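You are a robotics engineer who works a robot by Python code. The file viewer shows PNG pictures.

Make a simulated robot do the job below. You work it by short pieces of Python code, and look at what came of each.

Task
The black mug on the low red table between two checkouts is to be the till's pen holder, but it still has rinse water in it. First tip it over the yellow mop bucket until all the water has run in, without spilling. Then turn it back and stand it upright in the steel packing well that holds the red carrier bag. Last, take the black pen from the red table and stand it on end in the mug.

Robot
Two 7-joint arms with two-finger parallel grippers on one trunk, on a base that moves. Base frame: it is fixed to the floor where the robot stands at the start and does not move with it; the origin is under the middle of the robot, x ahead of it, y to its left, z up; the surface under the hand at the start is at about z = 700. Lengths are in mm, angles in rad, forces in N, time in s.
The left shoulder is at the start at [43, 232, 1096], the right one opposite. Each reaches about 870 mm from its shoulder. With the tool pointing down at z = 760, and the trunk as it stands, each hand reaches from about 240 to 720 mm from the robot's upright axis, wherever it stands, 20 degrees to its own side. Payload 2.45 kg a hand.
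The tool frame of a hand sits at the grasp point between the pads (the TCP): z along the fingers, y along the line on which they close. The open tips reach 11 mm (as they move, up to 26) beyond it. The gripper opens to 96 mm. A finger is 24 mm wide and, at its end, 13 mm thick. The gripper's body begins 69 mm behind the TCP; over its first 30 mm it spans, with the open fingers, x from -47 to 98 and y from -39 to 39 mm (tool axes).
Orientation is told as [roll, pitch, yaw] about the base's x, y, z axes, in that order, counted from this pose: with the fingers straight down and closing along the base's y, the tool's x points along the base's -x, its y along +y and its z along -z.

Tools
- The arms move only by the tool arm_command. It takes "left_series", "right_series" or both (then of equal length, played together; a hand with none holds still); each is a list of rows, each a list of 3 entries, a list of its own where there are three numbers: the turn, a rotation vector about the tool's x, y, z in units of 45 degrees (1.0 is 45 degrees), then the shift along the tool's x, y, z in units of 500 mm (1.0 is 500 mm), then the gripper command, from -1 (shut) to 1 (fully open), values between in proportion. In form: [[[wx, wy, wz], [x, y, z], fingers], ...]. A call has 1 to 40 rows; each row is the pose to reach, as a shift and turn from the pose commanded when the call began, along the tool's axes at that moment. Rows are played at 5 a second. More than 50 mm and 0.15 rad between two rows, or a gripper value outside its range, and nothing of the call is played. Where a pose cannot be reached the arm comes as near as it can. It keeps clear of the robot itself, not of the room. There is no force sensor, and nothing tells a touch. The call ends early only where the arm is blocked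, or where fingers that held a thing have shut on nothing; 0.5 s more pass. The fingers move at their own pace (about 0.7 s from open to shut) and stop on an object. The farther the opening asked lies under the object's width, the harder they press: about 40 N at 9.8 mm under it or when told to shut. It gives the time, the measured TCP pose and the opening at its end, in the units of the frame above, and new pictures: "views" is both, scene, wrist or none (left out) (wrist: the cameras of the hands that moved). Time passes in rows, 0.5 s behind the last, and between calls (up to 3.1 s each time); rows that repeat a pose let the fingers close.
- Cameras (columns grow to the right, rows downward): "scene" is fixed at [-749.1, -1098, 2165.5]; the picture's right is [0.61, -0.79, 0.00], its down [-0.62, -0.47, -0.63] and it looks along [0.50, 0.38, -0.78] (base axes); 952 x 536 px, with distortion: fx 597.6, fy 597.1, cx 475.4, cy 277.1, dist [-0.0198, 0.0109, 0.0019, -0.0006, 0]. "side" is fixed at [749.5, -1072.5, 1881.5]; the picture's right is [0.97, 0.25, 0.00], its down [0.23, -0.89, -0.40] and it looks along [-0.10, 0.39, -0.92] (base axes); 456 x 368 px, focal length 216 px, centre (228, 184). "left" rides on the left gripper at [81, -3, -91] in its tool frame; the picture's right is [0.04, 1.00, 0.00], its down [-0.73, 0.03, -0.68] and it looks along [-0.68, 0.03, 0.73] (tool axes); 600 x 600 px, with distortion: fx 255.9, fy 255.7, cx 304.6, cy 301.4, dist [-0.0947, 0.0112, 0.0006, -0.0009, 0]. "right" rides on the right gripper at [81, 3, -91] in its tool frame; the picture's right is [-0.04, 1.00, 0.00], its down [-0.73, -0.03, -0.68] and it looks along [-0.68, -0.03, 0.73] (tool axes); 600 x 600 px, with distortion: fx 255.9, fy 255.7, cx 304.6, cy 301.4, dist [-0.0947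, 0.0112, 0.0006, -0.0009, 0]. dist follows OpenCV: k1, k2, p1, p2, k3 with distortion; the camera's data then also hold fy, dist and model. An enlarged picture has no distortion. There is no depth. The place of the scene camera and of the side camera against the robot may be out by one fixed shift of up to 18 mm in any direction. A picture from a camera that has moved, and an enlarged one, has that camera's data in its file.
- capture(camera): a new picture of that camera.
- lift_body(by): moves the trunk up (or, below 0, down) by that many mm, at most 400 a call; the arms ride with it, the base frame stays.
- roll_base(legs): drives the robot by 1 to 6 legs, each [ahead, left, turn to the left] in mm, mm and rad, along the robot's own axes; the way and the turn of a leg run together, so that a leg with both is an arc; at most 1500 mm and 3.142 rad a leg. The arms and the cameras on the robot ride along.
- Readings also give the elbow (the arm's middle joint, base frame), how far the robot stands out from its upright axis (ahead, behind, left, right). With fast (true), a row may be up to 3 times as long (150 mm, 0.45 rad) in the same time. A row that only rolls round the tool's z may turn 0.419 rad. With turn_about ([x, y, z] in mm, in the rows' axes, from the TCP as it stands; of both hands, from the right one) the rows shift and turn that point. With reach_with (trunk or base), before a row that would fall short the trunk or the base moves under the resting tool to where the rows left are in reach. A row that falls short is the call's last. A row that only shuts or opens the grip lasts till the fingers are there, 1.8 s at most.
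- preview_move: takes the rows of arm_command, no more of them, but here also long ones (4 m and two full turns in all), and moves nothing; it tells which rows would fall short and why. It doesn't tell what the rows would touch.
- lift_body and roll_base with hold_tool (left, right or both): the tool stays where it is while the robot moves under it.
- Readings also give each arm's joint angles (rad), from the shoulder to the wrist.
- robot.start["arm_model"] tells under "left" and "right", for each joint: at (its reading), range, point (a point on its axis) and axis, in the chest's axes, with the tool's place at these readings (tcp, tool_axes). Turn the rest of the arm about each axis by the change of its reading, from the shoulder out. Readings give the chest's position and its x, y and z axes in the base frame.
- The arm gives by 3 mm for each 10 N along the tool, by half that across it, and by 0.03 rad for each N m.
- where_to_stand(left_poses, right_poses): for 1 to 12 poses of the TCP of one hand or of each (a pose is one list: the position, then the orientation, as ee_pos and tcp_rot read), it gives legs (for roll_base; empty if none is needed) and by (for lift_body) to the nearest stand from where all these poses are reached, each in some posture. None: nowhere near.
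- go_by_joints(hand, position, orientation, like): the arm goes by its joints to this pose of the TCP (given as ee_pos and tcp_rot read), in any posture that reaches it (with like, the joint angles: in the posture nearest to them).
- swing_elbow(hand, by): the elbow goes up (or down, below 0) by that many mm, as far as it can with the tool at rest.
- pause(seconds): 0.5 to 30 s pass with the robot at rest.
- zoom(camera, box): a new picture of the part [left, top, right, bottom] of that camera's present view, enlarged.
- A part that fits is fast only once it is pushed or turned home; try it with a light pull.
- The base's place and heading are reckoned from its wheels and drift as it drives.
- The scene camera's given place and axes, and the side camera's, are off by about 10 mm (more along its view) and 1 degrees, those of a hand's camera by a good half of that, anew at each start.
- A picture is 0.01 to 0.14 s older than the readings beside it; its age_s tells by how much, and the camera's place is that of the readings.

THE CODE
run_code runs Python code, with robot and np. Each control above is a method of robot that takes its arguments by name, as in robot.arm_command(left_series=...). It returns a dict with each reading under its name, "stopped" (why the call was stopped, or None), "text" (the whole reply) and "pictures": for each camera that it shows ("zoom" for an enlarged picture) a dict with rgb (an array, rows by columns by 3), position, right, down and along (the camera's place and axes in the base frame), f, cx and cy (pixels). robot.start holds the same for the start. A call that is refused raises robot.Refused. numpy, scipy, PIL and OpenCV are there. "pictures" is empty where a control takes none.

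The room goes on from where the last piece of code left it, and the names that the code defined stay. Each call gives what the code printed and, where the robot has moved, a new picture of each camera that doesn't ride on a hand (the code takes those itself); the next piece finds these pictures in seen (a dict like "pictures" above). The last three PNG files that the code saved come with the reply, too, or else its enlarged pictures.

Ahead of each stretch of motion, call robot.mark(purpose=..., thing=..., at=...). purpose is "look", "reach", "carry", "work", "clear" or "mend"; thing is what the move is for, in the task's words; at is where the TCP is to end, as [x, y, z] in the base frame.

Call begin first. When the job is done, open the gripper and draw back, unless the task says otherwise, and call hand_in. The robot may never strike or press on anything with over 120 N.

Request:
begin()

```text
The code runs in /workdir/runs/start0.
t: 0.0
left_ee_pos: [496.1, 143.8, 1106.8]
left_tcp_rot: [0.004, 0.002, -0.001]
left_finger_gap: 96.1
left_joint angles: [1.906, 0.55, -1.236, 1.588, -1.353, 2.011, -2.021]
left_elbow: [339.8, 389.7, 1172.0]
right_ee_pos: [368.6, -263.2, 1032.3]
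right_tcp_rot: [0.0, 0.002, -0.001]
right_finger_gap: 96.1
right_joint angles: [1.614, 1.045, -0.986, 2.201, -1.271, 2.009, -1.93]
right_elbow: [238.0, -519.2, 1100.0]
trunk travel left (down, up): [-265.0, 302.0]
robot x, y, heading: [0.2, 3.3, -0.002]
stands out: [546.0, 275.0, 463.0, 594.0]
chest position: [27.6, -2.9, 1097.4]
chest axes: [[0.9935, 0.0001, -0.1134], [0.0, 1.0, 0.0009], [0.1134, -0.0009, 0.9935]]
at 0 s; pictures: scene, side
```

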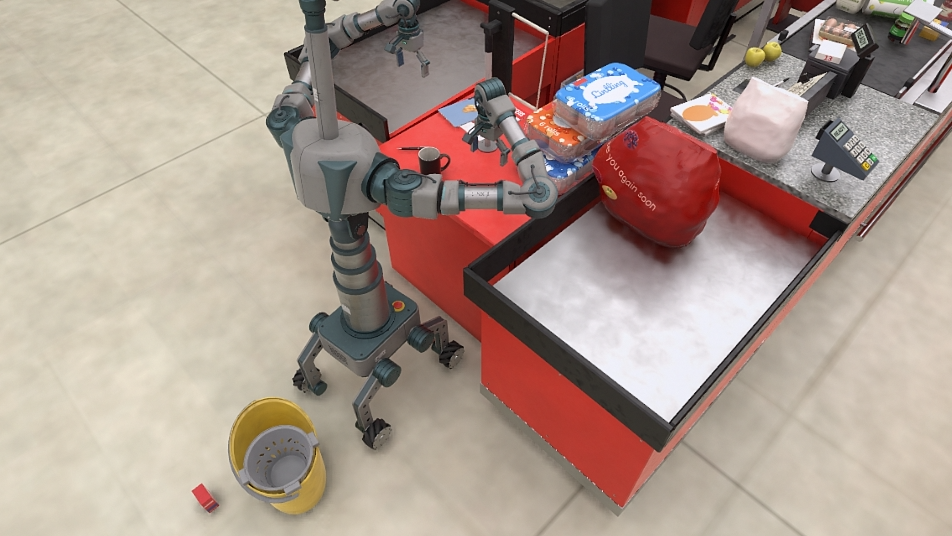

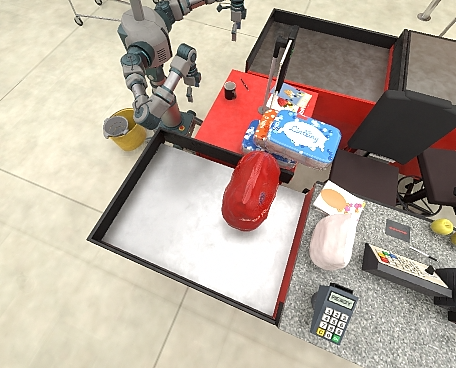

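```python
import numpy as np, cv2
from PIL import Image
def sv(p,n): Image.fromarray(np.asarray(p['rgb']).astype(np.uint8)).save(n)
print(robot.start.keys())
print(robot.start['arm_model'])
for k,v in robot.start['pictures'].items(): print(k,{a:b for a,b in v.items() if a!='rgb'})
z1=robot.zoom(camera='scene',box=[380,110,500,200]); print(z1['text']); z1=z1['pictures']['zoom']; sv(z1,'a.png')
print({a:b for a,b in z1.items() if a!='rgb'})
l0=robot.capture(camera='left')['pictures']['left']; sv(l0,'b.png')
r0=robot.capture(camera='right')['pictures']['right']; sv(r0,'c.png')
print({a:b for a,b in r0.items() if a!='rgb'})
```

```text
dict_keys(['stopped', 'text', 't', 'left_ee_pos', 'left_tcp_rot', 'left_finger_gap', 'left_joint angles', 'left_elbow', 'right_ee_pos', 'right_tcp_rot', 'right_finger_gap', 'right_joint angles', 'right_elbow', 'trunk travel left (down, up)', 'robot x, y, heading', 'stands out', 'chest position', 'chest axes', 'pictures', 'arm_model'])
{'left': {'at': [1.90642, 0.54943, -1.23569, 1.58825, -1.35228, 2.01132, -2.02092], 'range': [[-1.15192, 2.96706], [-0.40143, 2.56563], [-2.56563, 2.56563], [0.03491, 2.51327], [-2.86234, 2.86234], [-2.00713, 2.00713], [-3.00197, 3.00197]], 'point': [[15.1, 162.4, 0.7], [15.1, 233.4, 0.6], [97.9, 287.2, 29.9], [301.9, 388.2, 112.5], [361.1, 321.2, 169.1], [434.6, 145.8, 270.4], [441.0, 145.8, 215.8]], 'axis': [[-0.0001, -1.0, 0.0009], [-0.3335, 0.0009, 0.9427], [-0.804, -0.5224, -0.284], [0.4768, -0.2812, -0.8328], [-0.3411, 0.814, -0.4702], [0.8942, 0.4352, 0.1046], [-0.1167, 0.0009, 0.9932]], 'slides': [False, False, False, False, False, False, False], 'tcp': [458.7, 145.6, 65.2], 'tool_axes': [[-0.9932, -0.0001, -0.1167], [0.0, 1.0, -0.0009], [0.1167, -0.0009, -0.9932]]}, 'right': {'at': [1.61478, 1.04598, -0.98663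, 2.20086, -1.2713, 2.00975, -1.92999], 'range': [[-1.15192, 2.96706], [-0.40143, 2.56563], [-2.56563, 2.56563], [0.03491, 2.51327], [-2.86234, 2.86234], [-2.00713, 2.00713], [-3.00197, 3.00197]], 'point': [[15.1, -160.4, 1.0], [15.1, -231.4, 1.1], [66.6, -320.5, 3.6], [207.9, -515.7, 27.5], [259.7, -443.5, 85.0], [317.0, -260.8, 183.7], [323.4, -260.8, 129.1]], 'axis': [[-0.0001, -1.0, 0.0009], [0.0483, -0.0009, -0.9988], [0.5004, -0.8655, 0.025], [-0.5171, -0.2755, 0.8104], [0.2663, 0.848, 0.4582], [-0.9298, 0.3512, -0.1097], [0.1168, -0.0011, -0.9932]], 'slides': [False, False, False, False, False, False, False], 'tcp': [341.1, -261.0, -21.5], 'tool_axes': [[-0.9932, -0.0002, -0.1168], [-0.0001, 1.0, -0.0012], [0.1168, -0.0011, -0.9932]]}}
scene {'position': array([ -749.1, -1098. ,  2165.5]), 'right': array([ 0.6079, -0.794 ,  0.    ]), 'down': array([-0.6157, -0.4714, -0.6314]), 'along': array([ 0.5014,  0.3838, -0.7754]), 'f': 597.6, 'cx': 475.4, 'cy': 277.1, 'fy': 597.1, 'dist': array([-0.0198,  0.0109,  0.0019, -0.0006,  0.    ]), 'model': 'radial', 'age_s': 0.027}
right {'position': array([ 288.3, -259.1, 1124.2]), 'right': array([4.090e-02, 9.992e-01, 3.000e-04]), 'down': array([ 0.7348, -0.0302,  0.6777]), 'along': array([ 0.6771, -0.0275, -0.7354]), 'f': 255.9, 'cx': 304.6, 'cy': 301.4, 'fy': 255.7, 'dist': array([-0.0947,  0.0112,  0.0006, -0.0009,  0.    ]), 'model': 'radial', 'age_s': 0.049}
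left {'position': array([ 413.7,  142.3, 1197.5]), 'right': array([-4.120e-02,  9.992e-01,  5.000e-04]), 'down': array([0.7337, 0.0299, 0.6788]), 'along': array([ 0.6782,  0.0283, -0.7343]), 'f': 255.9, 'cx': 304.6, 'cy': 301.4, 'fy': 255.7, 'dist': array([-0.0947,  0.0112,  0.0006, -0.0009,  0.    ]), 'model': 'radial', 'age_s': 0.021}
side {'position': array([  749.5, -1072.5,  1881.5]), 'right': array([0.969 , 0.2469, 0.    ]), 'down': array([ 0.2263, -0.8881, -0.4001]), 'along': array([-0.0988,  0.3877, -0.9165]), 'f': 215.7, 'cx': 228.0, 'cy': 184.0, 'age_s': 0.029}
5.92 times; it has an f, cx and cy of its own
{'position': array([ -749.1, -1098. ,  2165.5]), 'right': array([ 0.6079, -0.794 ,  0.    ]), 'down': array([-0.6157, -0.4714, -0.6314]), 'along': array([ 0.5014,  0.3838, -0.7754]), 'f': 3539.5, 'cx': 686.0, 'cy': 994.1, 'age_s': 0.027}
{'position': array([ 288.3, -259.1, 1124.2]), 'right': array([4.090e-02, 9.992e-01, 3.000e-04]), 'down': array([ 0.7348, -0.0302,  0.6777]), 'along': array([ 0.6771, -0.0275, -0.7354]), 'f': 255.9, 'cx': 304.6, 'cy': 301.4, 'fy': 255.7, 'dist': array([-0.0947,  0.0112,  0.0006, -0.0009,  0.    ]), 'model': 'radial', 'age_s': 0.049}
at 0 s; pictures: a.png, b.png, c.png
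```

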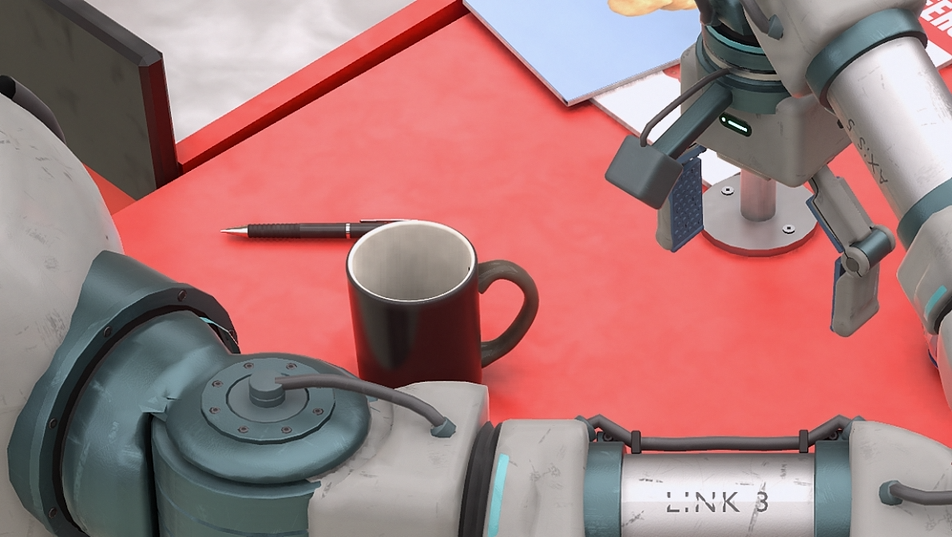

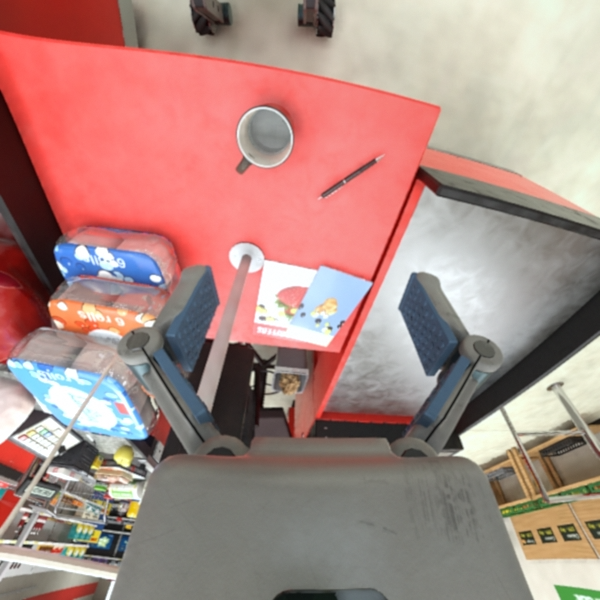

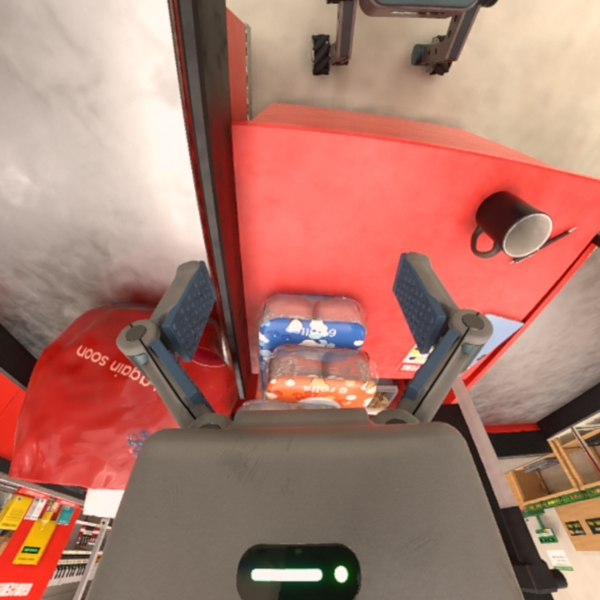

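```python
from scipy.spatial.transform import Rotation as Rot
from scipy.optimize import least_squares
def ray(p,u,v):
    fy=p.get('fy',p['f'])
    if 'dist' in p and p['dist'] is not None:
        K=np.array([[p['f'],0,p['cx']],[0,fy,p['cy']],[0,0,1.]])
        x,y=cv2.undistortPointsIter(np.array([[[u,v]]],float),K,np.array(p['dist'],float),None,None,(3,100,1e-9))[0,0]
    else: x,y=(u-p['cx'])/p['f'],(v-p['cy'])/fy
    d=np.array(p['along'])+x*np.array(p['right'])+y*np.array(p['down'])
    return np.array(p['position'],float),d/np.linalg.norm(d)
def onz(p,u,v,z):
    o,d=ray(p,u,v); return o+d*(z-o[2])/d[2]
def proj(p,P):
    P=np.atleast_2d(P)-np.array(p['position']); z=P@p['along']; x=P@p['right']/z; y=P@p['down']/z
    if 'dist' in p and p['dist'] is not None:
        k1,k2,p1,p2,k3=p['dist']; r=x*x+y*y; s=1+k1*r+k2*r*r+k3*r**3
        x,y=x*s+2*p1*x*y+p2*(r+2*x*x), y*s+p1*(r+2*y*y)+2*p2*x*y
    return np.c_[p['cx']+p['f']*x,p['cy']+p.get('fy',p['f'])*y]
def tri(*obs):
    A=np.zeros((3,3));b=np.zeros(3);rs=[ray(*o) for o in obs]
    for o,d in rs:
        M=np.eye(3)-np.outer(d,d);A+=M;b+=M@o
    P=np.linalg.solve(A,b)
    return P,[round(float(np.linalg.norm(np.cross(P-o,d))),1) for o,d in rs]
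np.set_printoptions(precision=3,suppress=True,linewidth=160)
def zm(c,box,n):
    p=robot.zoom(camera=c,box=box)['pictures']['zoom']; sv(p,n); return p
zl=zm('left',[220,90,320,190],'a.png')
zr=zm('right',[460,170,590,280],'b.png')
zl2=zm('left',[300,130,400,230],'c.png')
print(zl['rgb'].shape,zr['rgb'].shape)
```

```text
(600, 600, 3) (600, 600, 3)
at 0 s; pictures: a.png, b.png, c.png
```

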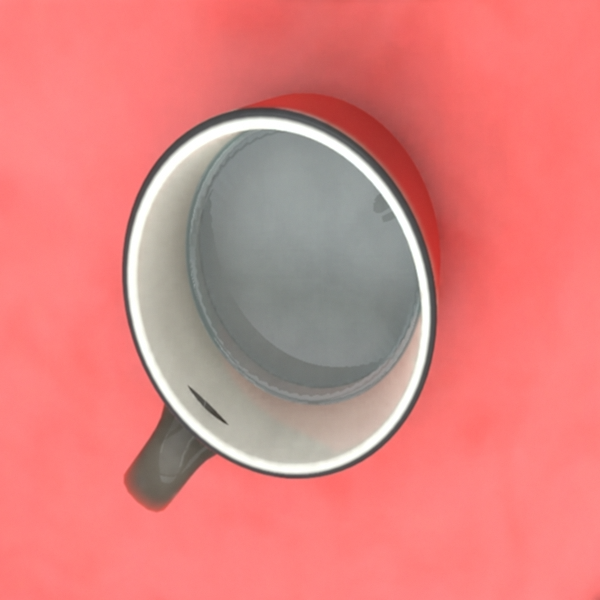

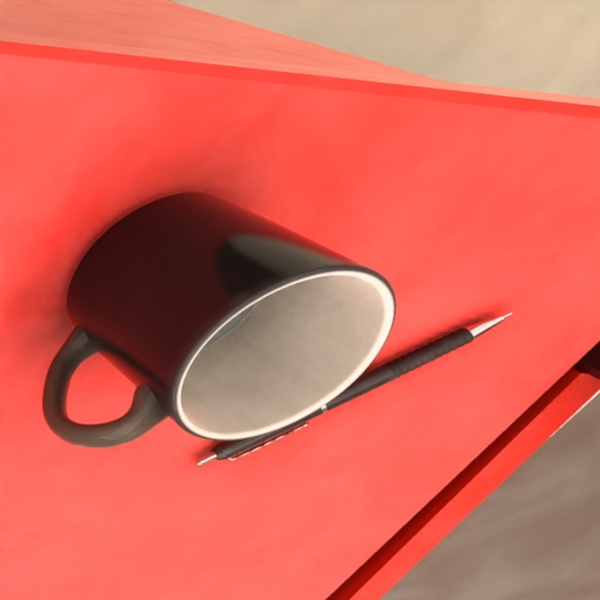

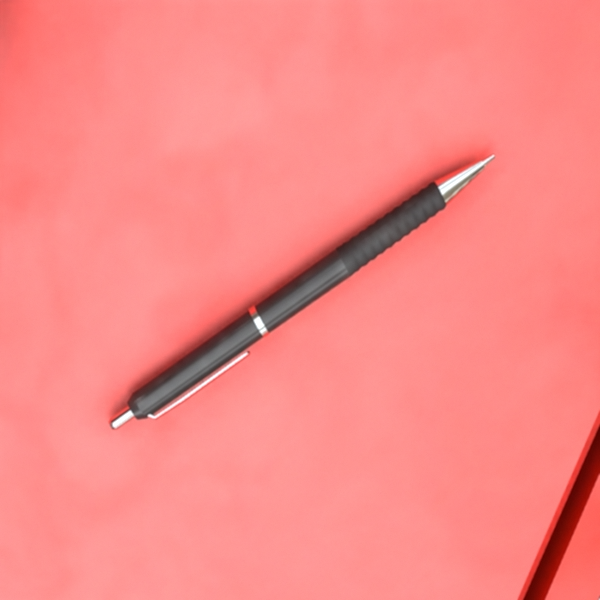

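```python
print('tip',tri((zl2,494,155),(zr,512,313)),tri((zl2,494,155),(zr,512,313),(z1,220,231)))
print('butt',tri((zl2,111,426),(zr,198,464)))
print('ring',tri((zl2,258,321),(zr,324,408)),tri((zl2,258,321),(zr,324,408),(z1,348,231)))
def fitcirc(obs,x0):
    def res(x):
        r=[]
        for p,pts in obs:
            for u,v in pts:
                P=onz(p,u,v,x[2]); r.append(np.hypot(*(P[:2]-x[:2]))-x[3])
        return r
    s=least_squares(res,x0); return s.x,np.round(s.fun,1)
ol=(zl,[(122,270),(260,108),(438,310),(300,478),(163,403),(385,167),(165,152),(400,425)])
orr=(zr,[(397,302),(345,265),(171,402),(220,441),(260,290),(340,397)])
os_=(z1,[(346,263),(478,258),(415,220),(410,305)])
print(fitcirc([ol,orr],[450,50,800,40]))
print(fitcirc([ol,orr,os_],[450,50,800,40]))
print(fitcirc([ol,os_],[450,50,800,40]))
zb=zm('scene',[190,385,370,525],'a.png')
zb2=zm('side',[90,95,160,160],'b.png')
zs=zm('side',[190,50,290,130],'c.png')
```

```text
tip (array([513.403, 296.639, 679.227]), [1.6, 1.6]) (array([516.263, 279.767, 691.167]), [13.1, 10.6, 21.0])
butt (array([603.354, 178.73 , 682.202]), [2.9, 2.9])
ring (array([564.724, 226.478, 685.413]), [2.3, 2.3]) (array([569.997, 216.212, 687.876]), [9.9, 11.9, 20.9])
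(array([481.349,  89.249, 778.555,  41.376]), array([ 0.8, -1.7, -0.1,  1.8,  2. , -1.1, -0.7,  0.6,  0.7,  1.3, -2. , -2.9,  1.1,  0.3]))
(array([485.887,  84.09 , 778.618,  42.198]), array([ -4.3,   2. ,   4.4,  -3. ,  -5.7,   4.9,  -1.1,   1. ,   6.7,   5.5,  -9.3,  -8.3,   1.3,   2.6, -23.4,  19.7,   6.7,   0.2]))
(array([491.222,  82.497, 774.115,  42.792]), array([ -4. ,   6.5,   5.9,  -7.4,  -9.1,   8.8,   2.2,  -0.6, -18.5,  14.6,   6.3,  -4.7]))
at 0 s; pictures: a.png, b.png, c.png
```

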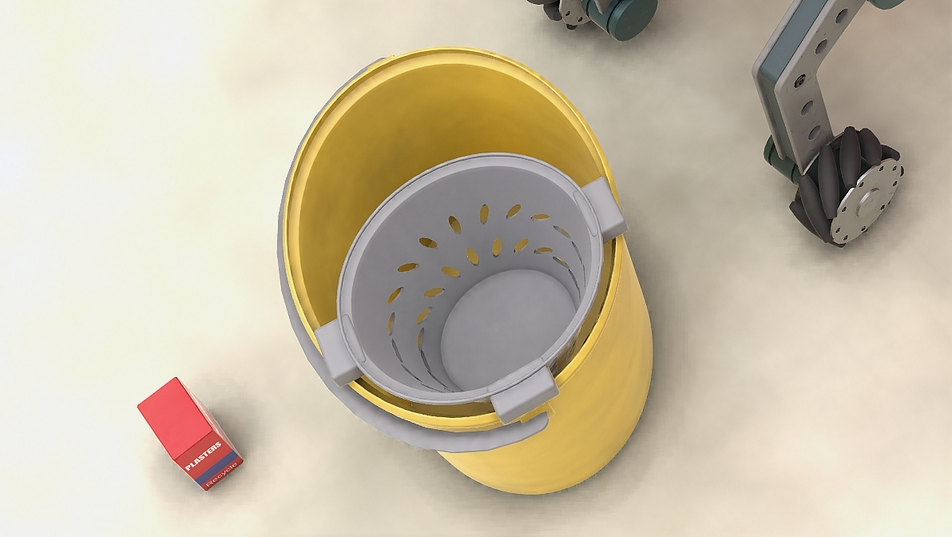

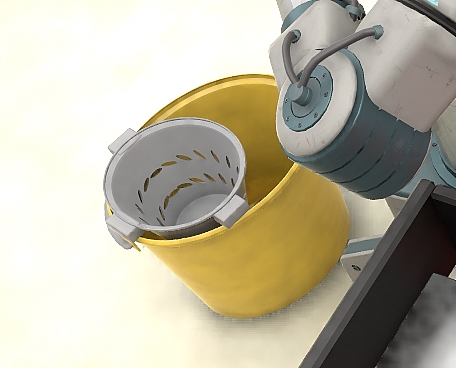

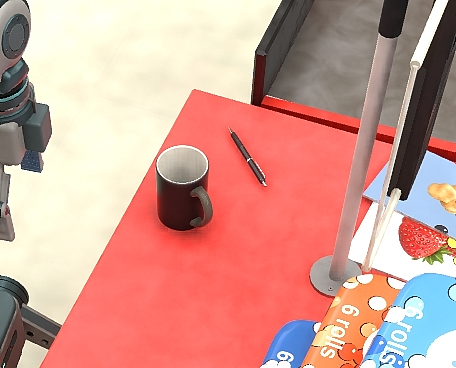

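```python
s1=zm('scene',[350,10,560,150],'a.png')
s2=zm('scene',[440,150,700,330],'b.png')
s3=zm('scene',[280,280,520,460],'c.png')
```

```text
at 0 s; pictures: a.png, b.png, c.png
```

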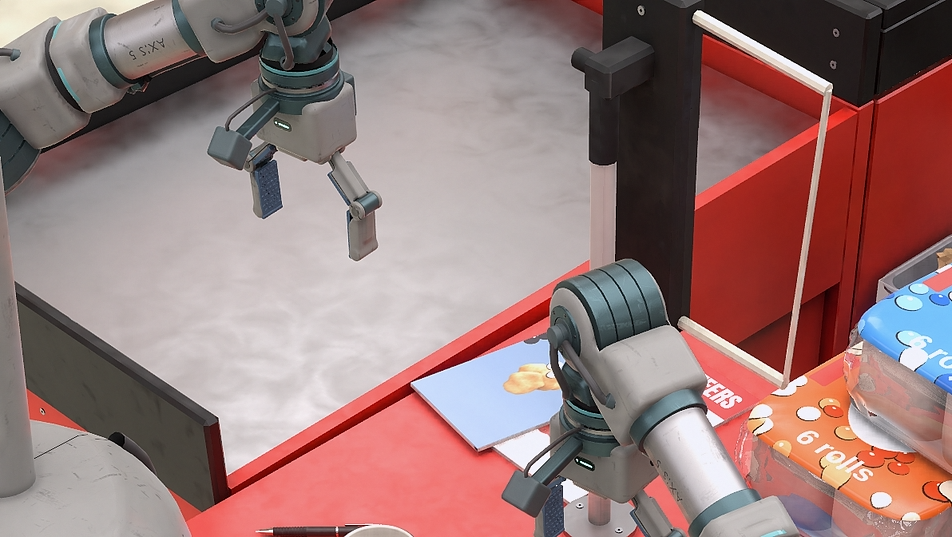

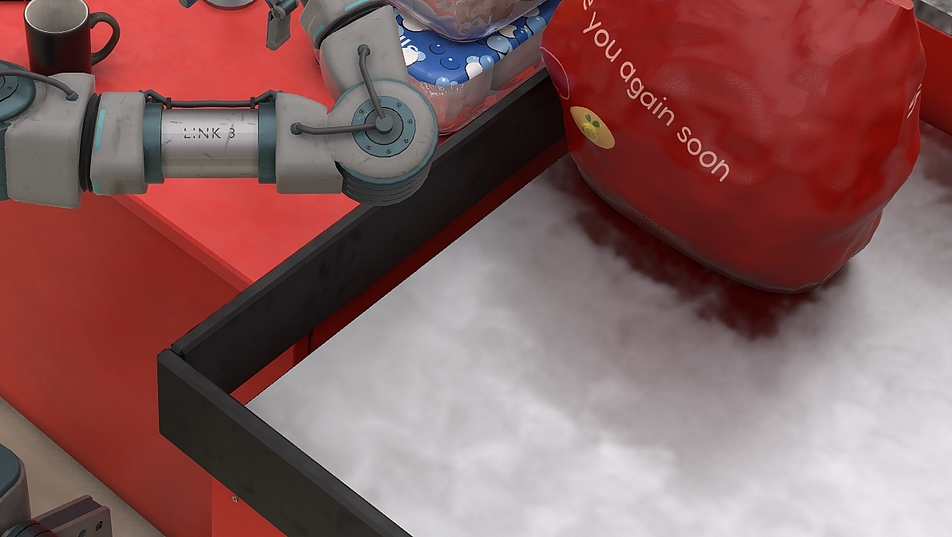

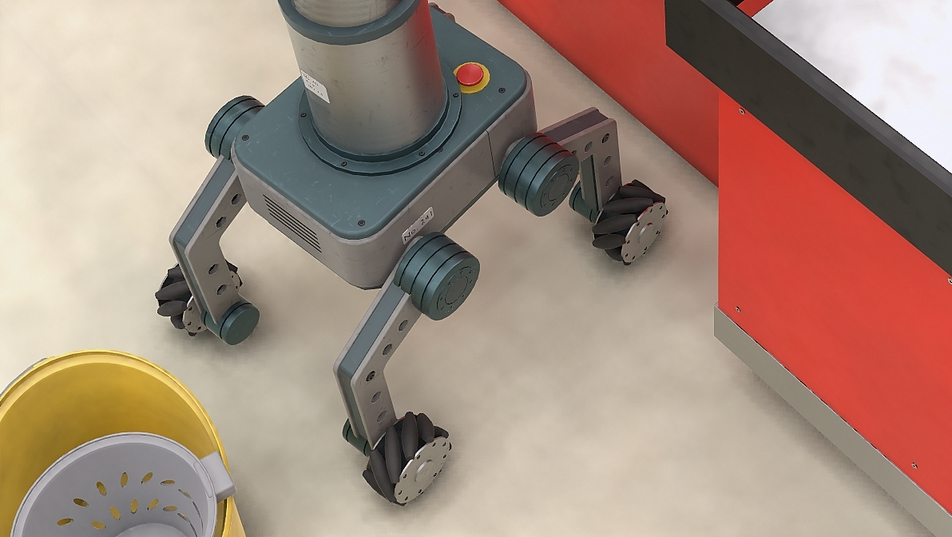

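```python
l1=zm('left',[220,190,400,370],'a.png')
r1=zm('right',[160,0,460,200],'b.png')
d1=zm('side',[130,0,290,160],'c.png')
```

```text
at 0 s; pictures: a.png, b.png, c.png
```

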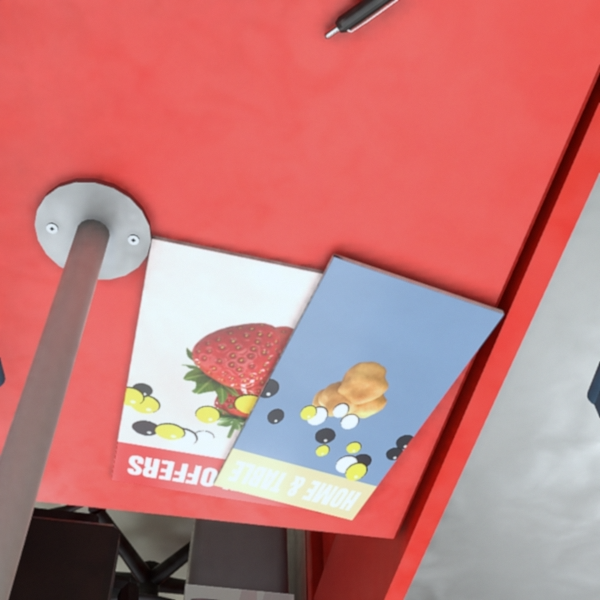

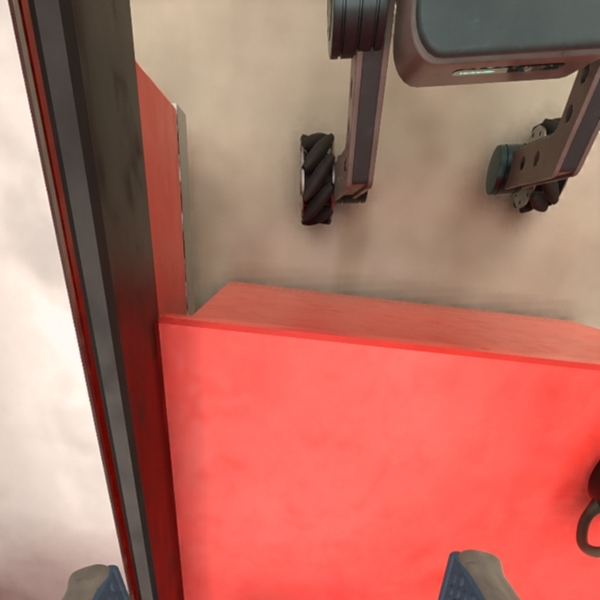

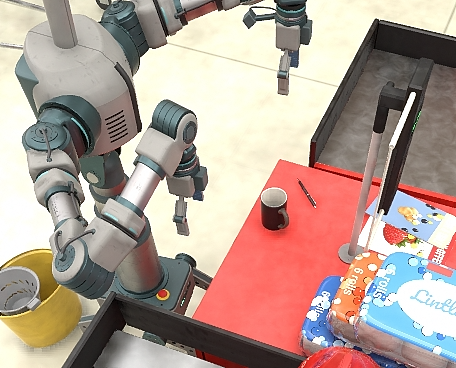

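```python
l2=zm('left',[370,80,490,200],'a.png')
d2=zm('side',[80,120,320,330],'b.png')
s4=zm('scene',[560,180,880,520],'c.png')
```

```text
at 0 s; pictures: a.png, b.png, c.png
```

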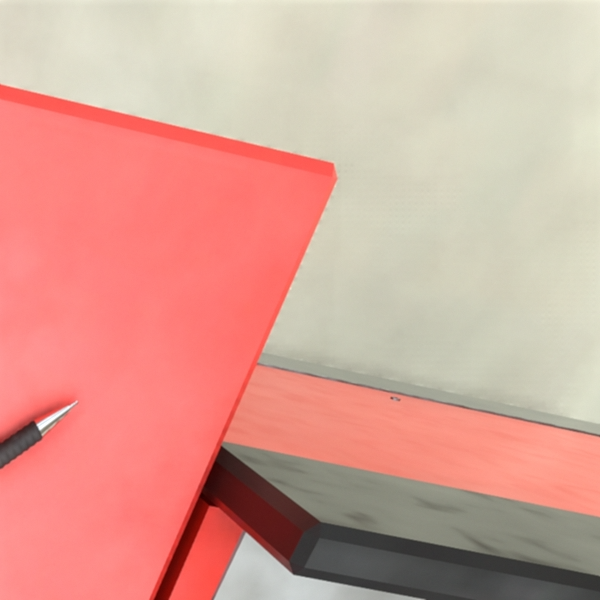

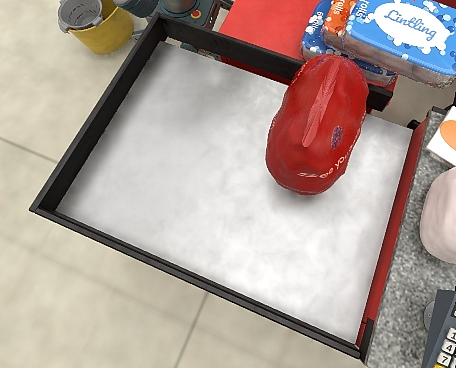

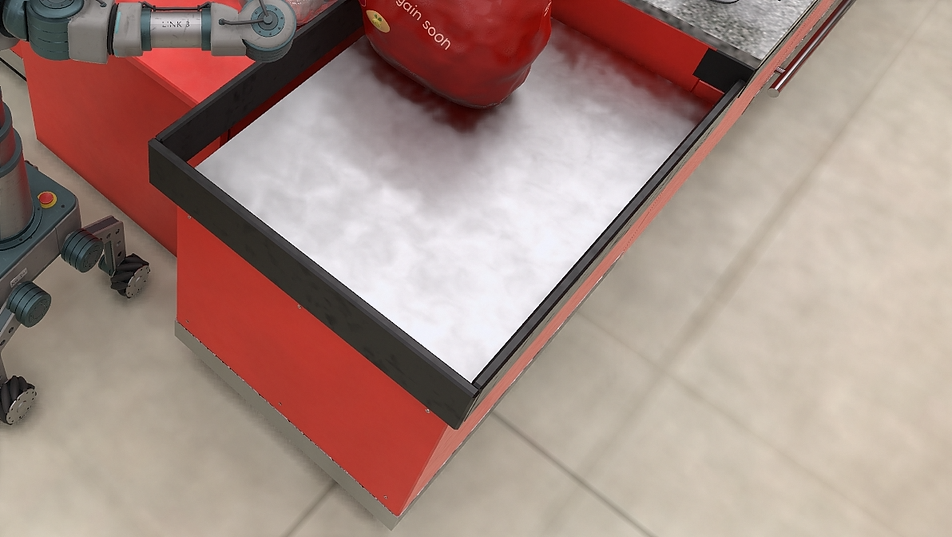

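```python
def Rtool(rpy): return Rot.from_euler('xyz',rpy).as_matrix()@np.diag([-1.,1,-1])
def rpy_of(R): return Rot.from_matrix(R@np.diag([-1.,1,-1])).as_euler('xyz')
S0=robot.start['pictures']['scene']; D0=robot.start['pictures']['side']
for p in (z1,zb,s1,s2,s3,s4,S0): p['cam']='scene'
for p in (zs,zb2,d1,d2,D0): p['cam']='side'
for p in (zl,zl2,l0,l1,l2): p['cam']='left'
for p in (zr,r0,r1): p['cam']='right'
CAMS=['scene','side','left','right']
cal={c:np.zeros(6) for c in CAMS}
def cor(p,c=None):
    c=(c or cal)[p['cam']]
    A=np.c_[p['right'],p['down'],p['along']]
    q={k:v for k,v in p.items()}
    B=A@Rot.from_rotvec(c[3:]).as_matrix()
    q['position']=np.array(p['position'])+A@c[:3]; q['right'],q['down'],q['along']=B.T
    return q
F={
'tip':[(zl2,494,155),(zr,512,313),(z1,220,231),(zs,229,127)],
'butt':[(zl2,111,426),(zr,198,464),(zs,266,186)],
'ring':[(zl2,258,321),(zr,324,408),(z1,348,231),(zs,250,160)],
'mag1':[(l1,333,256),(z1,568,102),(zs,363,193)],
'mag2':[(l1,504,312),(s1,411,382),(zs,426,150)],
'scr1':[(l1,52,228),(z1,789,230),(zs,331,289)],
'scr2':[(l1,133,240),(z1,728,191)],
'tabc':[(l2,334,176),(zs,193,90)],
'wc1':[(s2,166,351),(d2,157,13)],
'wc2':[(s4,476,391),(d2,31,209)],
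'estop':[(s3,470,74),(d1,163,294)],
'clip1':[(zb,604,205),(zb2,231,208)],
'clip2':[(zb,337,349),(zb2,122,140)],
'clip3':[(zb,524,391),(zb2,126,227)],
'plinth':[(s3,716,304),(r1,176,104)],
}
Kn=[([496.1,143.8+54,1096],[(s1,268,212)]),([496.1,143.8-54,1096],[(s1,364,252),(d1,283,93)]),
([368.6,-263.2+54,1021.5],[(z1,681,240)]),([368.6,-263.2-54,1021.5],[(z1,856,323),(d1,181,233)])]
circ=[ol,orr,os_,(zs,[(156,165),(209,165),(182,146),(183,184)])]
def BA(F,Kn,circ,extra=None):
    names=list(F); P0=np.array([tri(*[(cor(p),u,v) for p,u,v in F[n]])[0] for n in names])
    x0=np.r_[np.concatenate([cal[c] for c in CAMS]),[481,89,779,41],P0.ravel()]
    def res(x):
        c={k:x[6*i:6*i+6] for i,k in enumerate(CAMS)}; r=[]
        for k in CAMS:
            sp,sr=(12,.011) if k in('scene','side') else (3.5,.006)
            r+=list(c[k][:3]/sp)+list(c[k][3:]/sr)
        cache={}
        def C(p):
            if id(p) not in cache: cache[id(p)]=cor(p,c)
            return cache[id(p)]
        P=x[28:].reshape(-1,3)
        for n,X in zip(names,P):
            for p,u,v in F[n]: r+=list((proj(C(p),X)[0]-[u,v])/1.5)
        for X,ob in Kn:
            for p,u,v in ob: r+=list((proj(C(p),np.array(X))[0]-[u,v])/p.get('sig',4))
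        m=x[24:28]
        for p,pts in circ:
            for u,v in pts: r.append((np.hypot(*(onz(C(p),u,v,m[2])[:2]-m[:2]))-m[3])/1.0)
        if extra: r+=extra(dict(zip(names,P)),C,m)
        return np.array(r)
    s=least_squares(res,x0,x_scale='jac',loss='soft_l1',f_scale=2); x=s.x
    cov=np.linalg.inv(s.jac.T@s.jac); sd=np.sqrt(np.diag(cov))
    for i,k in enumerate(CAMS): cal[k]=x[6*i:6*i+6]; print(k,cal[k])
    print('mug',x[24:28],sd[24:28],'cost',s.cost,'max',np.abs(s.fun).max())
    P=dict(zip(names,x[28:].reshape(-1,3)))
    for n,e in zip(names,sd[28:].reshape(-1,3)): print(n,P[n].round(1),e.round(1))
    return x[24:28],P
mug,P=BA(F,Kn,circ)
lf=zm('left',[150,240,270,360],'a.png'); lf['cam']='left'
lg=zm('left',[370,245,490,365],'b.png'); lg['cam']='left'
```

```text
scene [-9.74   0.139 -9.198  0.001 -0.008 -0.002]
side [ 8.672  6.972  4.321 -0.006 -0.001  0.006]
left [-5.017 -3.316  2.763  0.001  0.003  0.003]
right [ 1.876  4.09  -0.735 -0.002  0.001  0.002]
mug [479.979  87.047 788.586  40.023] [2.657 2.905 3.148 0.323] cost 31.048131703249027 max 5.455503520937782
tip [510.7 287.5 694.3] [3.1 4.1 4.2]
butt [598.8 173.6 695.3] [3.4 3.5 4.2]
ring [561.1 220.1 697.9] [3.2 3.7 4.1]
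mag1 [752.7 190.4 698.8] [4.2 3.9 4.5]
mag2 [822.9 338.1 672.9] [6.3 5.6 6.4]
scr1 [737.7  -8.3 696.3] [3.7 3.2 4. ]
scr2 [746.   47.9 696. ] [4.  3.3 4.3]
tabc [432.4 369.1 686.5] [3.  5.6 7.1]
wc1 [ 139.6 -352.   789.9] [4.3 3.8 6.2]
wc2 [   42.4 -1078.6   791.5] [5.7 5.  7.7]
estop [ 99.8 -53.7 397.9] [4.9 5.6 8.9]
clip1 [-430.1 -137.5  279.8] [ 5.4  5.6 10. ]
clip2 [-656.3  -58.   284.7] [ 6.2  6.8 11.5]
clip3 [-582.6 -204.6  272.3] [ 6.   5.9 11. ]
plinth [ 139.3 -408.8  153.6] [4.4 4.2 8.5]
at 0 s; pictures: a.png, b.png
```

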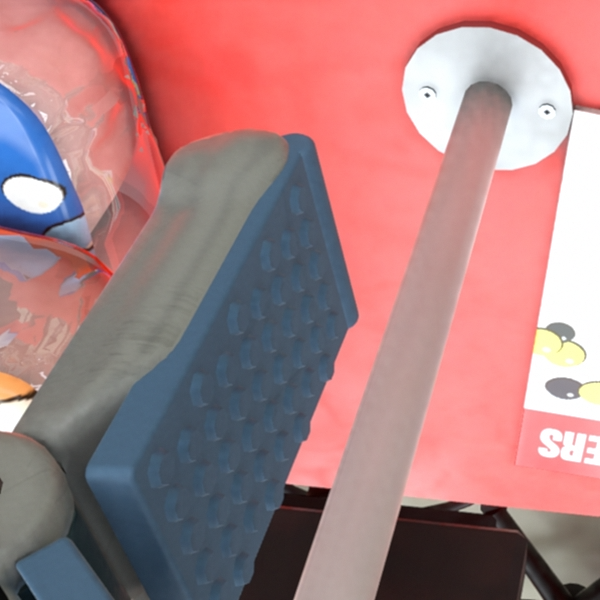

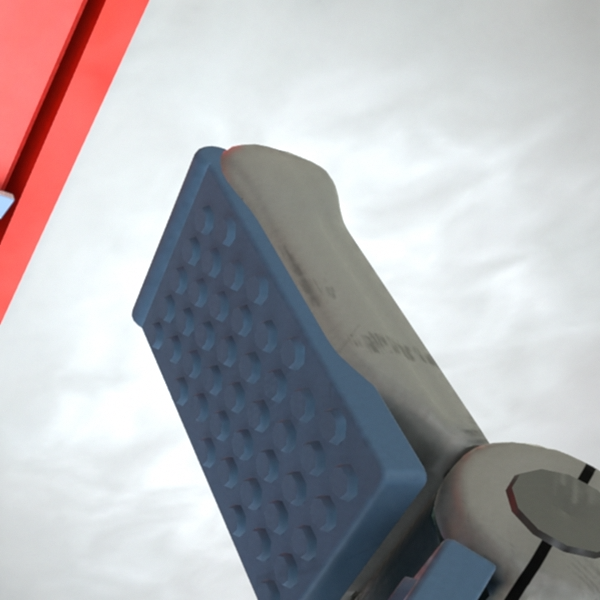

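```python
F['mag2']=F['mag2'][:2]
F['fa1']=[(lf,312,139)];F['fa2']=[(lg,198,151)];F['fb1']=[(lf,357,319)];F['fb2']=[(lg,133,319)]
st=robot.start; RL0=Rtool(st['left_tcp_rot']); PL0=np.array(st['left_ee_pos'])
fpts={k:F.pop(k)[0] for k in ('fa1','fa2','fb1','fb2')}
def fing(C):
    out={}
    for k,(p,u,v) in fpts.items():
        o,d=ray(C(p),u,v); o=RL0.T@(o-PL0); d=RL0.T@d; y=-48 if k[-1]=='1' else 48
        out[k]=o+d*(y-o[1])/d[1]
    return out
print(fing(lambda p:p)); print(fing(cor))
def extra(P,C,m):
    f=fing(C); r=[]
    for a in 'ab': r+=list((f['f'+a+'1']-f['f'+a+'2'])[[0,2]]/0.7)
    r.append(sum(v[0] for v in f.values())/4/0.7); r.append((sum(v[2] for v in f.values())/4-10.5)/1.)
    r+=[(P['tip'][2]-P['butt'][2])/1.,(P['ring'][2]-2-P['butt'][2])/2.,(P['tabc'][2]+5-P['butt'][2])/2.]
    return r
mug,P=BA(F,Kn,circ,extra); print(fing(cor))
print('well floor corners', tri((cor(s2),245,403),(cor(d2),160,40)), tri((cor(s4),712,109),(cor(d2),358,345)))
w1=zm('scene',[760,180,860,270],'a.png');w1['cam']='scene'
w2=zm('side',[250,260,320,330],'b.png');w2['cam']='side'
w3=zm('side',[135,120,215,185],'c.png');w3['cam']='side'
```

```text
{'fa1': array([  3.295, -48.   ,  19.728]), 'fa2': array([19.053, 48.   , -1.564]), 'fb1': array([-23.694, -48.   ,  19.462]), 'fb2': array([-2.348, 48.   , -2.328])}
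{'fa1': array([ 11.681, -48.   ,  13.23 ]), 'fa2': array([13.423, 48.   , 11.002]), 'fb1': array([-12.577, -48.   ,  12.98 ]), 'fb2': array([-10.044,  48.   ,  10.221])}
scene [-5.279  3.855 -2.274  0.004 -0.01  -0.002]
side [ 4.263  6.976  4.51  -0.005  0.001  0.006]
left [-5.03  -1.596  2.434  0.005 -0.001  0.003]
right [ 1.71   4.447 -1.511 -0.002  0.002  0.003]
mug [478.92   85.75  791.452  39.89 ] [1.573 1.337 1.902 0.272] cost 13.18981585442 max 1.5471119611224537
tip [509.3 284.5 698.8] [2.  2.3 3. ]
butt [596.7 171.4 699.1] [2.2 1.9 2.9]
ring [559.4 217.7 701.9] [2.1 2.  2.9]
mag1 [749.2 187.7 703.7] [3.1 2.4 3.4]
mag2 [796.9 321.4 702. ] [5.8 4.2 6.3]
scr1 [734.6  -9.7 700.4] [2.7 2.1 2.9]
scr2 [742.1  46.1 700.9] [3.  2.1 3.2]
tabc [431.9 364.4 693.7] [2.  3.  3.5]
wc1 [ 139.1 -353.   792.9] [4.  3.6 5.8]
wc2 [   41.9 -1076.3   794.6] [5.5 4.7 7.4]
estop [100.2 -54.4 402.5] [4.5 5.1 8. ]
clip1 [-427.1 -138.4  285.1] [4.9 5.  8.6]
clip2 [-652.3  -59.4  289.8] [ 5.6  6.1 10. ]
clip3 [-578.8 -205.5  277.7] [5.5 5.4 9.7]
plinth [ 139.9 -407.   158.9] [4.1 4.  8. ]
{'fa1': array([ 11.995, -48.   ,  10.799]), 'fa2': array([11.995, 48.   , 10.923]), 'fb1': array([-11.824, -48.   ,  10.484]), 'fb2': array([-11.802,  48.   ,  10.351])}
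well floor corners (array([ 165.529, -433.761,  744.999]), [0.6, 0.6]) (array([ 1009.082, -1187.817,   676.369]), [5.6, 5.6])
at 0 s; pictures: a.png, b.png, c.png
```

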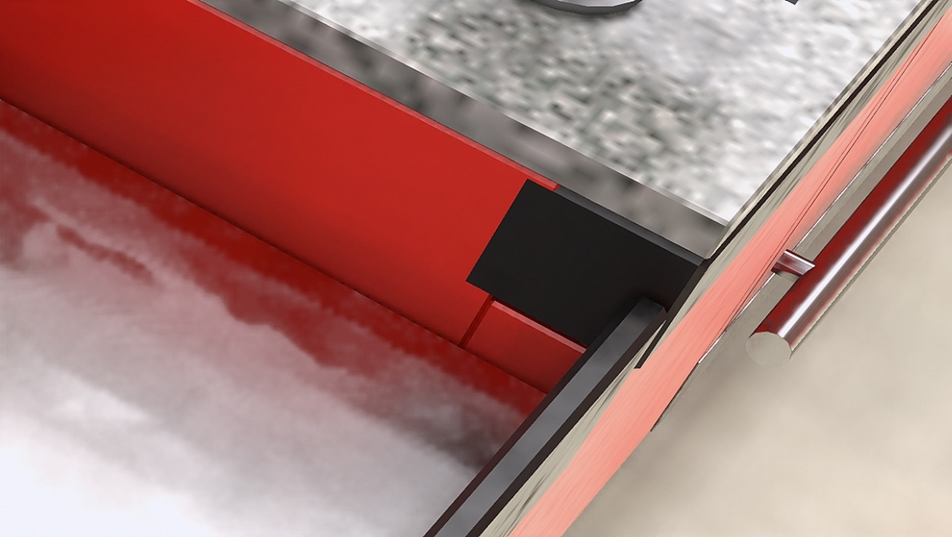

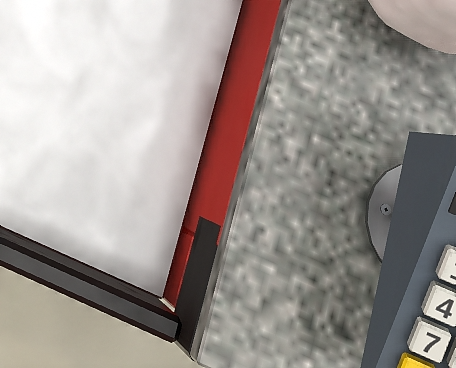

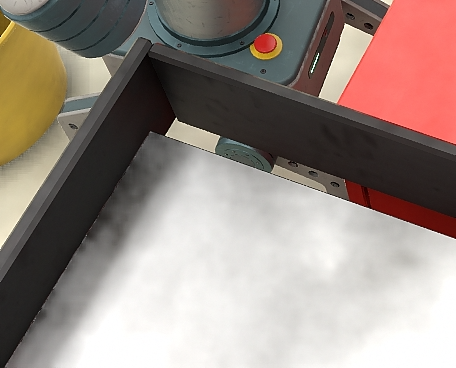

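```python
def linepts(pa,a1,a2,pb,bs):
    o,d1_=ray(cor(pa),*a1);_,d2_=ray(cor(pa),*a2);n=np.cross(d1_,d2_)
    out=[]
    for b in bs:
        ob,db=ray(cor(pb),*b); out.append(ob+db*((o-ob)@n)/(db@n))
    return np.array(out).round(1)
print('+y edge',linepts(s2,(245,403),(553,164),w3,[(151,131),(300,183),(456,238)]))
print('far edge',linepts(w1,(0,99),(549,394),w2,[(243,0),(163,297)]))
print(tri((cor(w1),463,346),(cor(w2),181,232)))
print('rail bottom',tri((cor(w3),176,118),(cor(s2),160,432)))
# top-down maps
def topmap(p,z,xr,yr,sc=1.):
    xs=np.arange(xr[1],xr[0],-sc);ys=np.arange(yr[1],yr[0],-sc)
    X,Y=np.meshgrid(xs,ys,indexing='ij');uv=proj(cor(p),np.c_[X.ravel(),Y.ravel(),np.full(X.size,z)]).reshape(*X.shape,2).astype(np.float32)
    im=cv2.remap(np.ascontiguousarray(p['rgb']).astype(np.uint8),uv[...,0],uv[...,1],cv2.INTER_LINEAR)
    for x in range(int(np.ceil(xr[0]/100))*100,xr[1],100):
        r=int((xr[1]-x)/sc);cv2.line(im,(0,r),(im.shape[1],r),(0,0,255),1);cv2.putText(im,str(x),(2,r-2),0,.4,(0,0,255))
    for y in range(int(np.ceil(yr[0]/100))*100,yr[1],100):
        c=int((yr[1]-y)/sc);cv2.line(im,(c,0),(c,im.shape[0]),(0,0,255),1);cv2.putText(im,str(y),(c+2,12),0,.4,(0,0,255))
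    return im
Image.fromarray(np.hstack([topmap(zb,275,(-780,-280),(-300,200)),topmap(zb2,275,(-780,-280),(-300,200))])).save('a.png')
Image.fromarray(np.hstack([topmap(S0,694,(-200,1200),(-1300,500),3),topmap(D0,694,(-200,1200),(-1300,500),3)])).save('b.png')
Image.fromarray(np.hstack([topmap(S0,0,(-1200,600),(-1000,1000),3.4),topmap(D0,0,(-1200,600),(-1000,1000),3.4)])).save('c.png')
```

```text
+y edge [[ 171.8 -439.7  753. ]
 [ 342.8 -452.6  732.9]
 [ 523.3 -472.   722.4]]
far edge [[ 1034.   -923.9   695.2]
 [  997.9 -1191.7   696.6]]
(array([ 1005.091, -1133.926,   698.519]), [3.1, 3.1])
rail bottom (array([ 138.209, -347.439,  647.22 ]), [6.7, 6.7])
at 0 s; pictures: a.png, b.png, c.png
```

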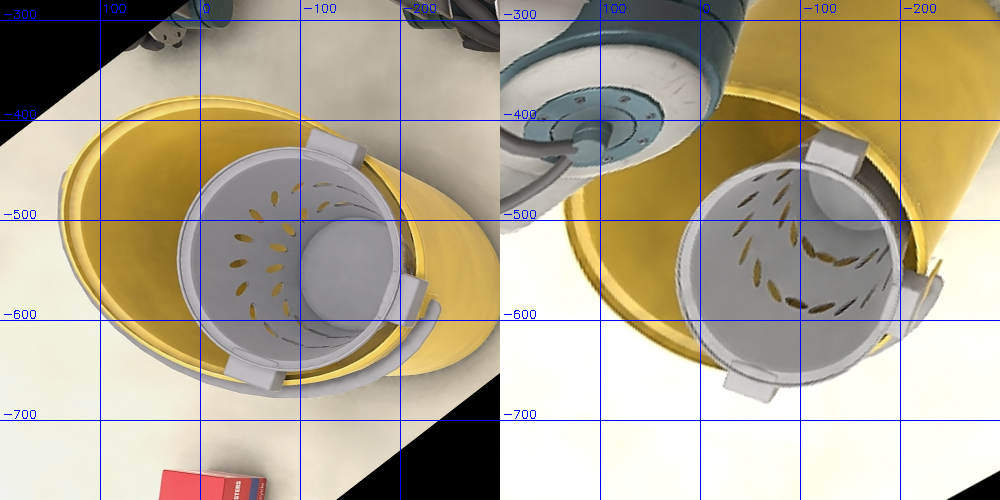

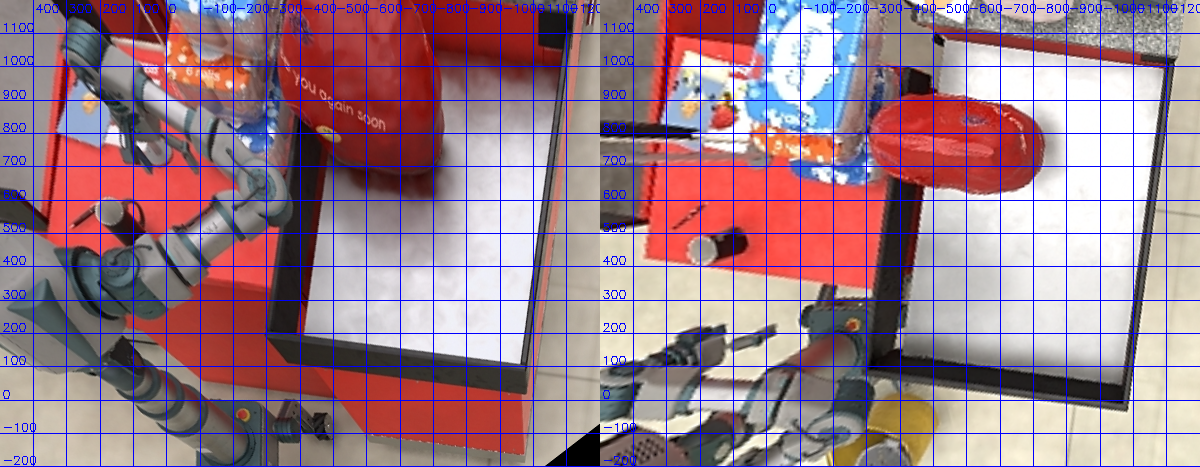

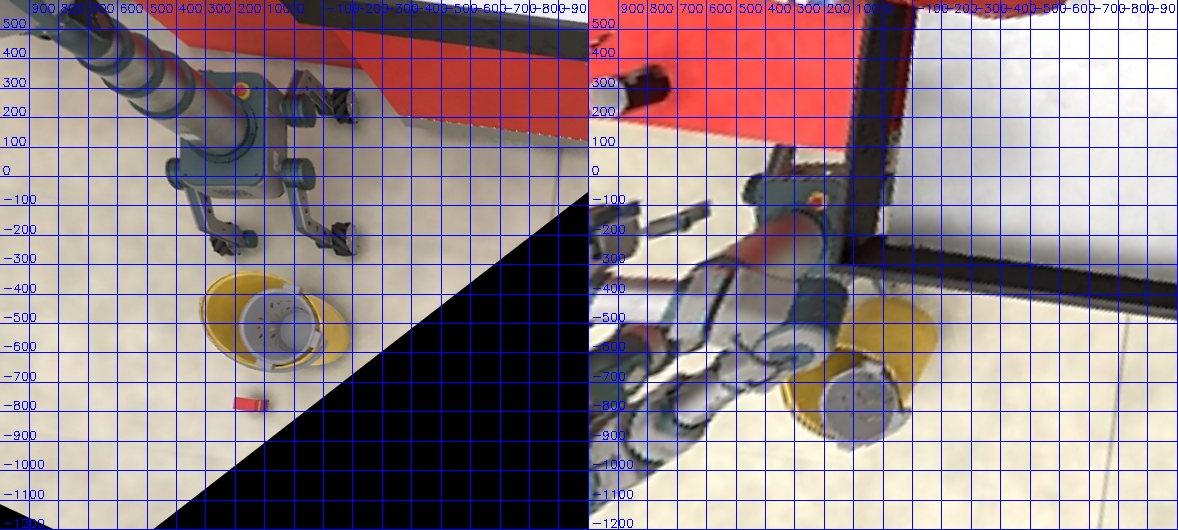

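```python
print('hubs',onz(cor(s3),647,232,62),onz(cor(s3),424,470,62))
print('wheel r1',[onz(cor(r1),*q,62).round() for q in [(317,133),(317,224),(300,180),(335,180),(303,222),(548,212)]])
print('table foot',onz(cor(r1),232,281,0),onz(cor(r1),570,319,0),'top',onz(cor(r1),161,316,692),onz(cor(r1),598,364,692))
print('bucket foot',[onz(cor(zb),*q,0).round() for q in [(535,494),(470,478),(620,450),(652,370)]],[onz(cor(zb2),*q,0).round() for q in [(245,319),(300,298),(340,258),(350,225)]])
print('handle',onz(cor(zl),142,500,765),onz(cor(zl),190,432,775))
for q,z in (((142,500),765),((190,432),775)):
    h=onz(cor(zl),*q,z)-mug[:3]; print(np.degrees(np.arctan2(h[1],h[0])),np.hypot(*h[:2]))
for z in (720,730,740,750):
    print(z,[round(np.hypot(*(onz(cor(zl),*q,z)[:2]-mug[:2])),1) for q in [(187,240),(312,404),(225,357),(390,368)]])
for z in (690,694,698):
    print(z,[round(np.hypot(*(onz(cor(zr),*q,z)[:2]-mug[:2])),1) for q in [(67,300),(110,226),(185,192)]],[round(np.hypot(*(onz(cor(zs),*q,z)[:2]-mug[:2])),1) for q in [(183,230),(165,224)]])
print('left rail corner',tri((cor(l2),318,538),(cor(z1),158,58),(cor(zs),259,52)))
rw=zm('right',[100,0,300,200],'a.png'); rw['cam']='right'
rw2=zm('right',[40,280,200,440],'b.png'); rw2['cam']='right'
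sb=zm('scene',[585,150,725,255],'c.png'); sb['cam']='scene'
```

```text
hubs [ 214.341 -230.387   62.   ] [-226.96  -227.508   62.   ]
wheel r1 [array([ 164., -198.,   62.]), array([ 271., -197.,   62.]), array([ 216., -227.,   62.]), array([ 218., -167.,   62.]), array([ 268., -223.,   62.]), array([273., 214.,  62.])]
table foot [ 346.926 -367.043    0.   ] [440.274 350.728   0.   ] top [ 332.088 -361.272  692.   ] [382.265  15.692 692.   ]
bucket foot [array([-611., -156.,    0.]), array([-638.,  -97.,    0.]), array([-535., -188.,    0.]), array([-464., -156.,    0.])] [array([-513., -187.,   -0.]), array([-435., -122.,    0.]), array([-398.,  -24.,    0.]), array([-409.,   48.,    0.])]
handle [533.188  37.6   765.   ] [512.169  55.965 775.   ]
-41.58117810637369 72.54866476108616
-41.854313440181485 44.63887198410528
720 [np.float64(35.7), np.float64(36.7), np.float64(36.9), np.float64(35.1)]
730 [np.float64(34.1), np.float64(34.6), np.float64(34.4), np.float64(34.2)]
740 [np.float64(32.5), np.float64(32.5), np.float64(31.9), np.float64(33.3)]
750 [np.float64(31.0), np.float64(30.4), np.float64(29.4), np.float64(32.5)]
690 [np.float64(33.3), np.float64(31.1), np.float64(34.9)] [np.float64(27.4), np.float64(30.8)]
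694 [np.float64(34.9), np.float64(34.4), np.float64(36.0)] [np.float64(31.3), np.float64(32.8)]
698 [np.float64(36.8), np.float64(37.6), np.float64(37.4)] [np.float64(35.2), np.float64(35.2)]
left rail corner (array([537.823, 358.845, 785.671]), [5.1, 4.7, 0.5])
at 0 s; pictures: a.png, b.png, c.png
```

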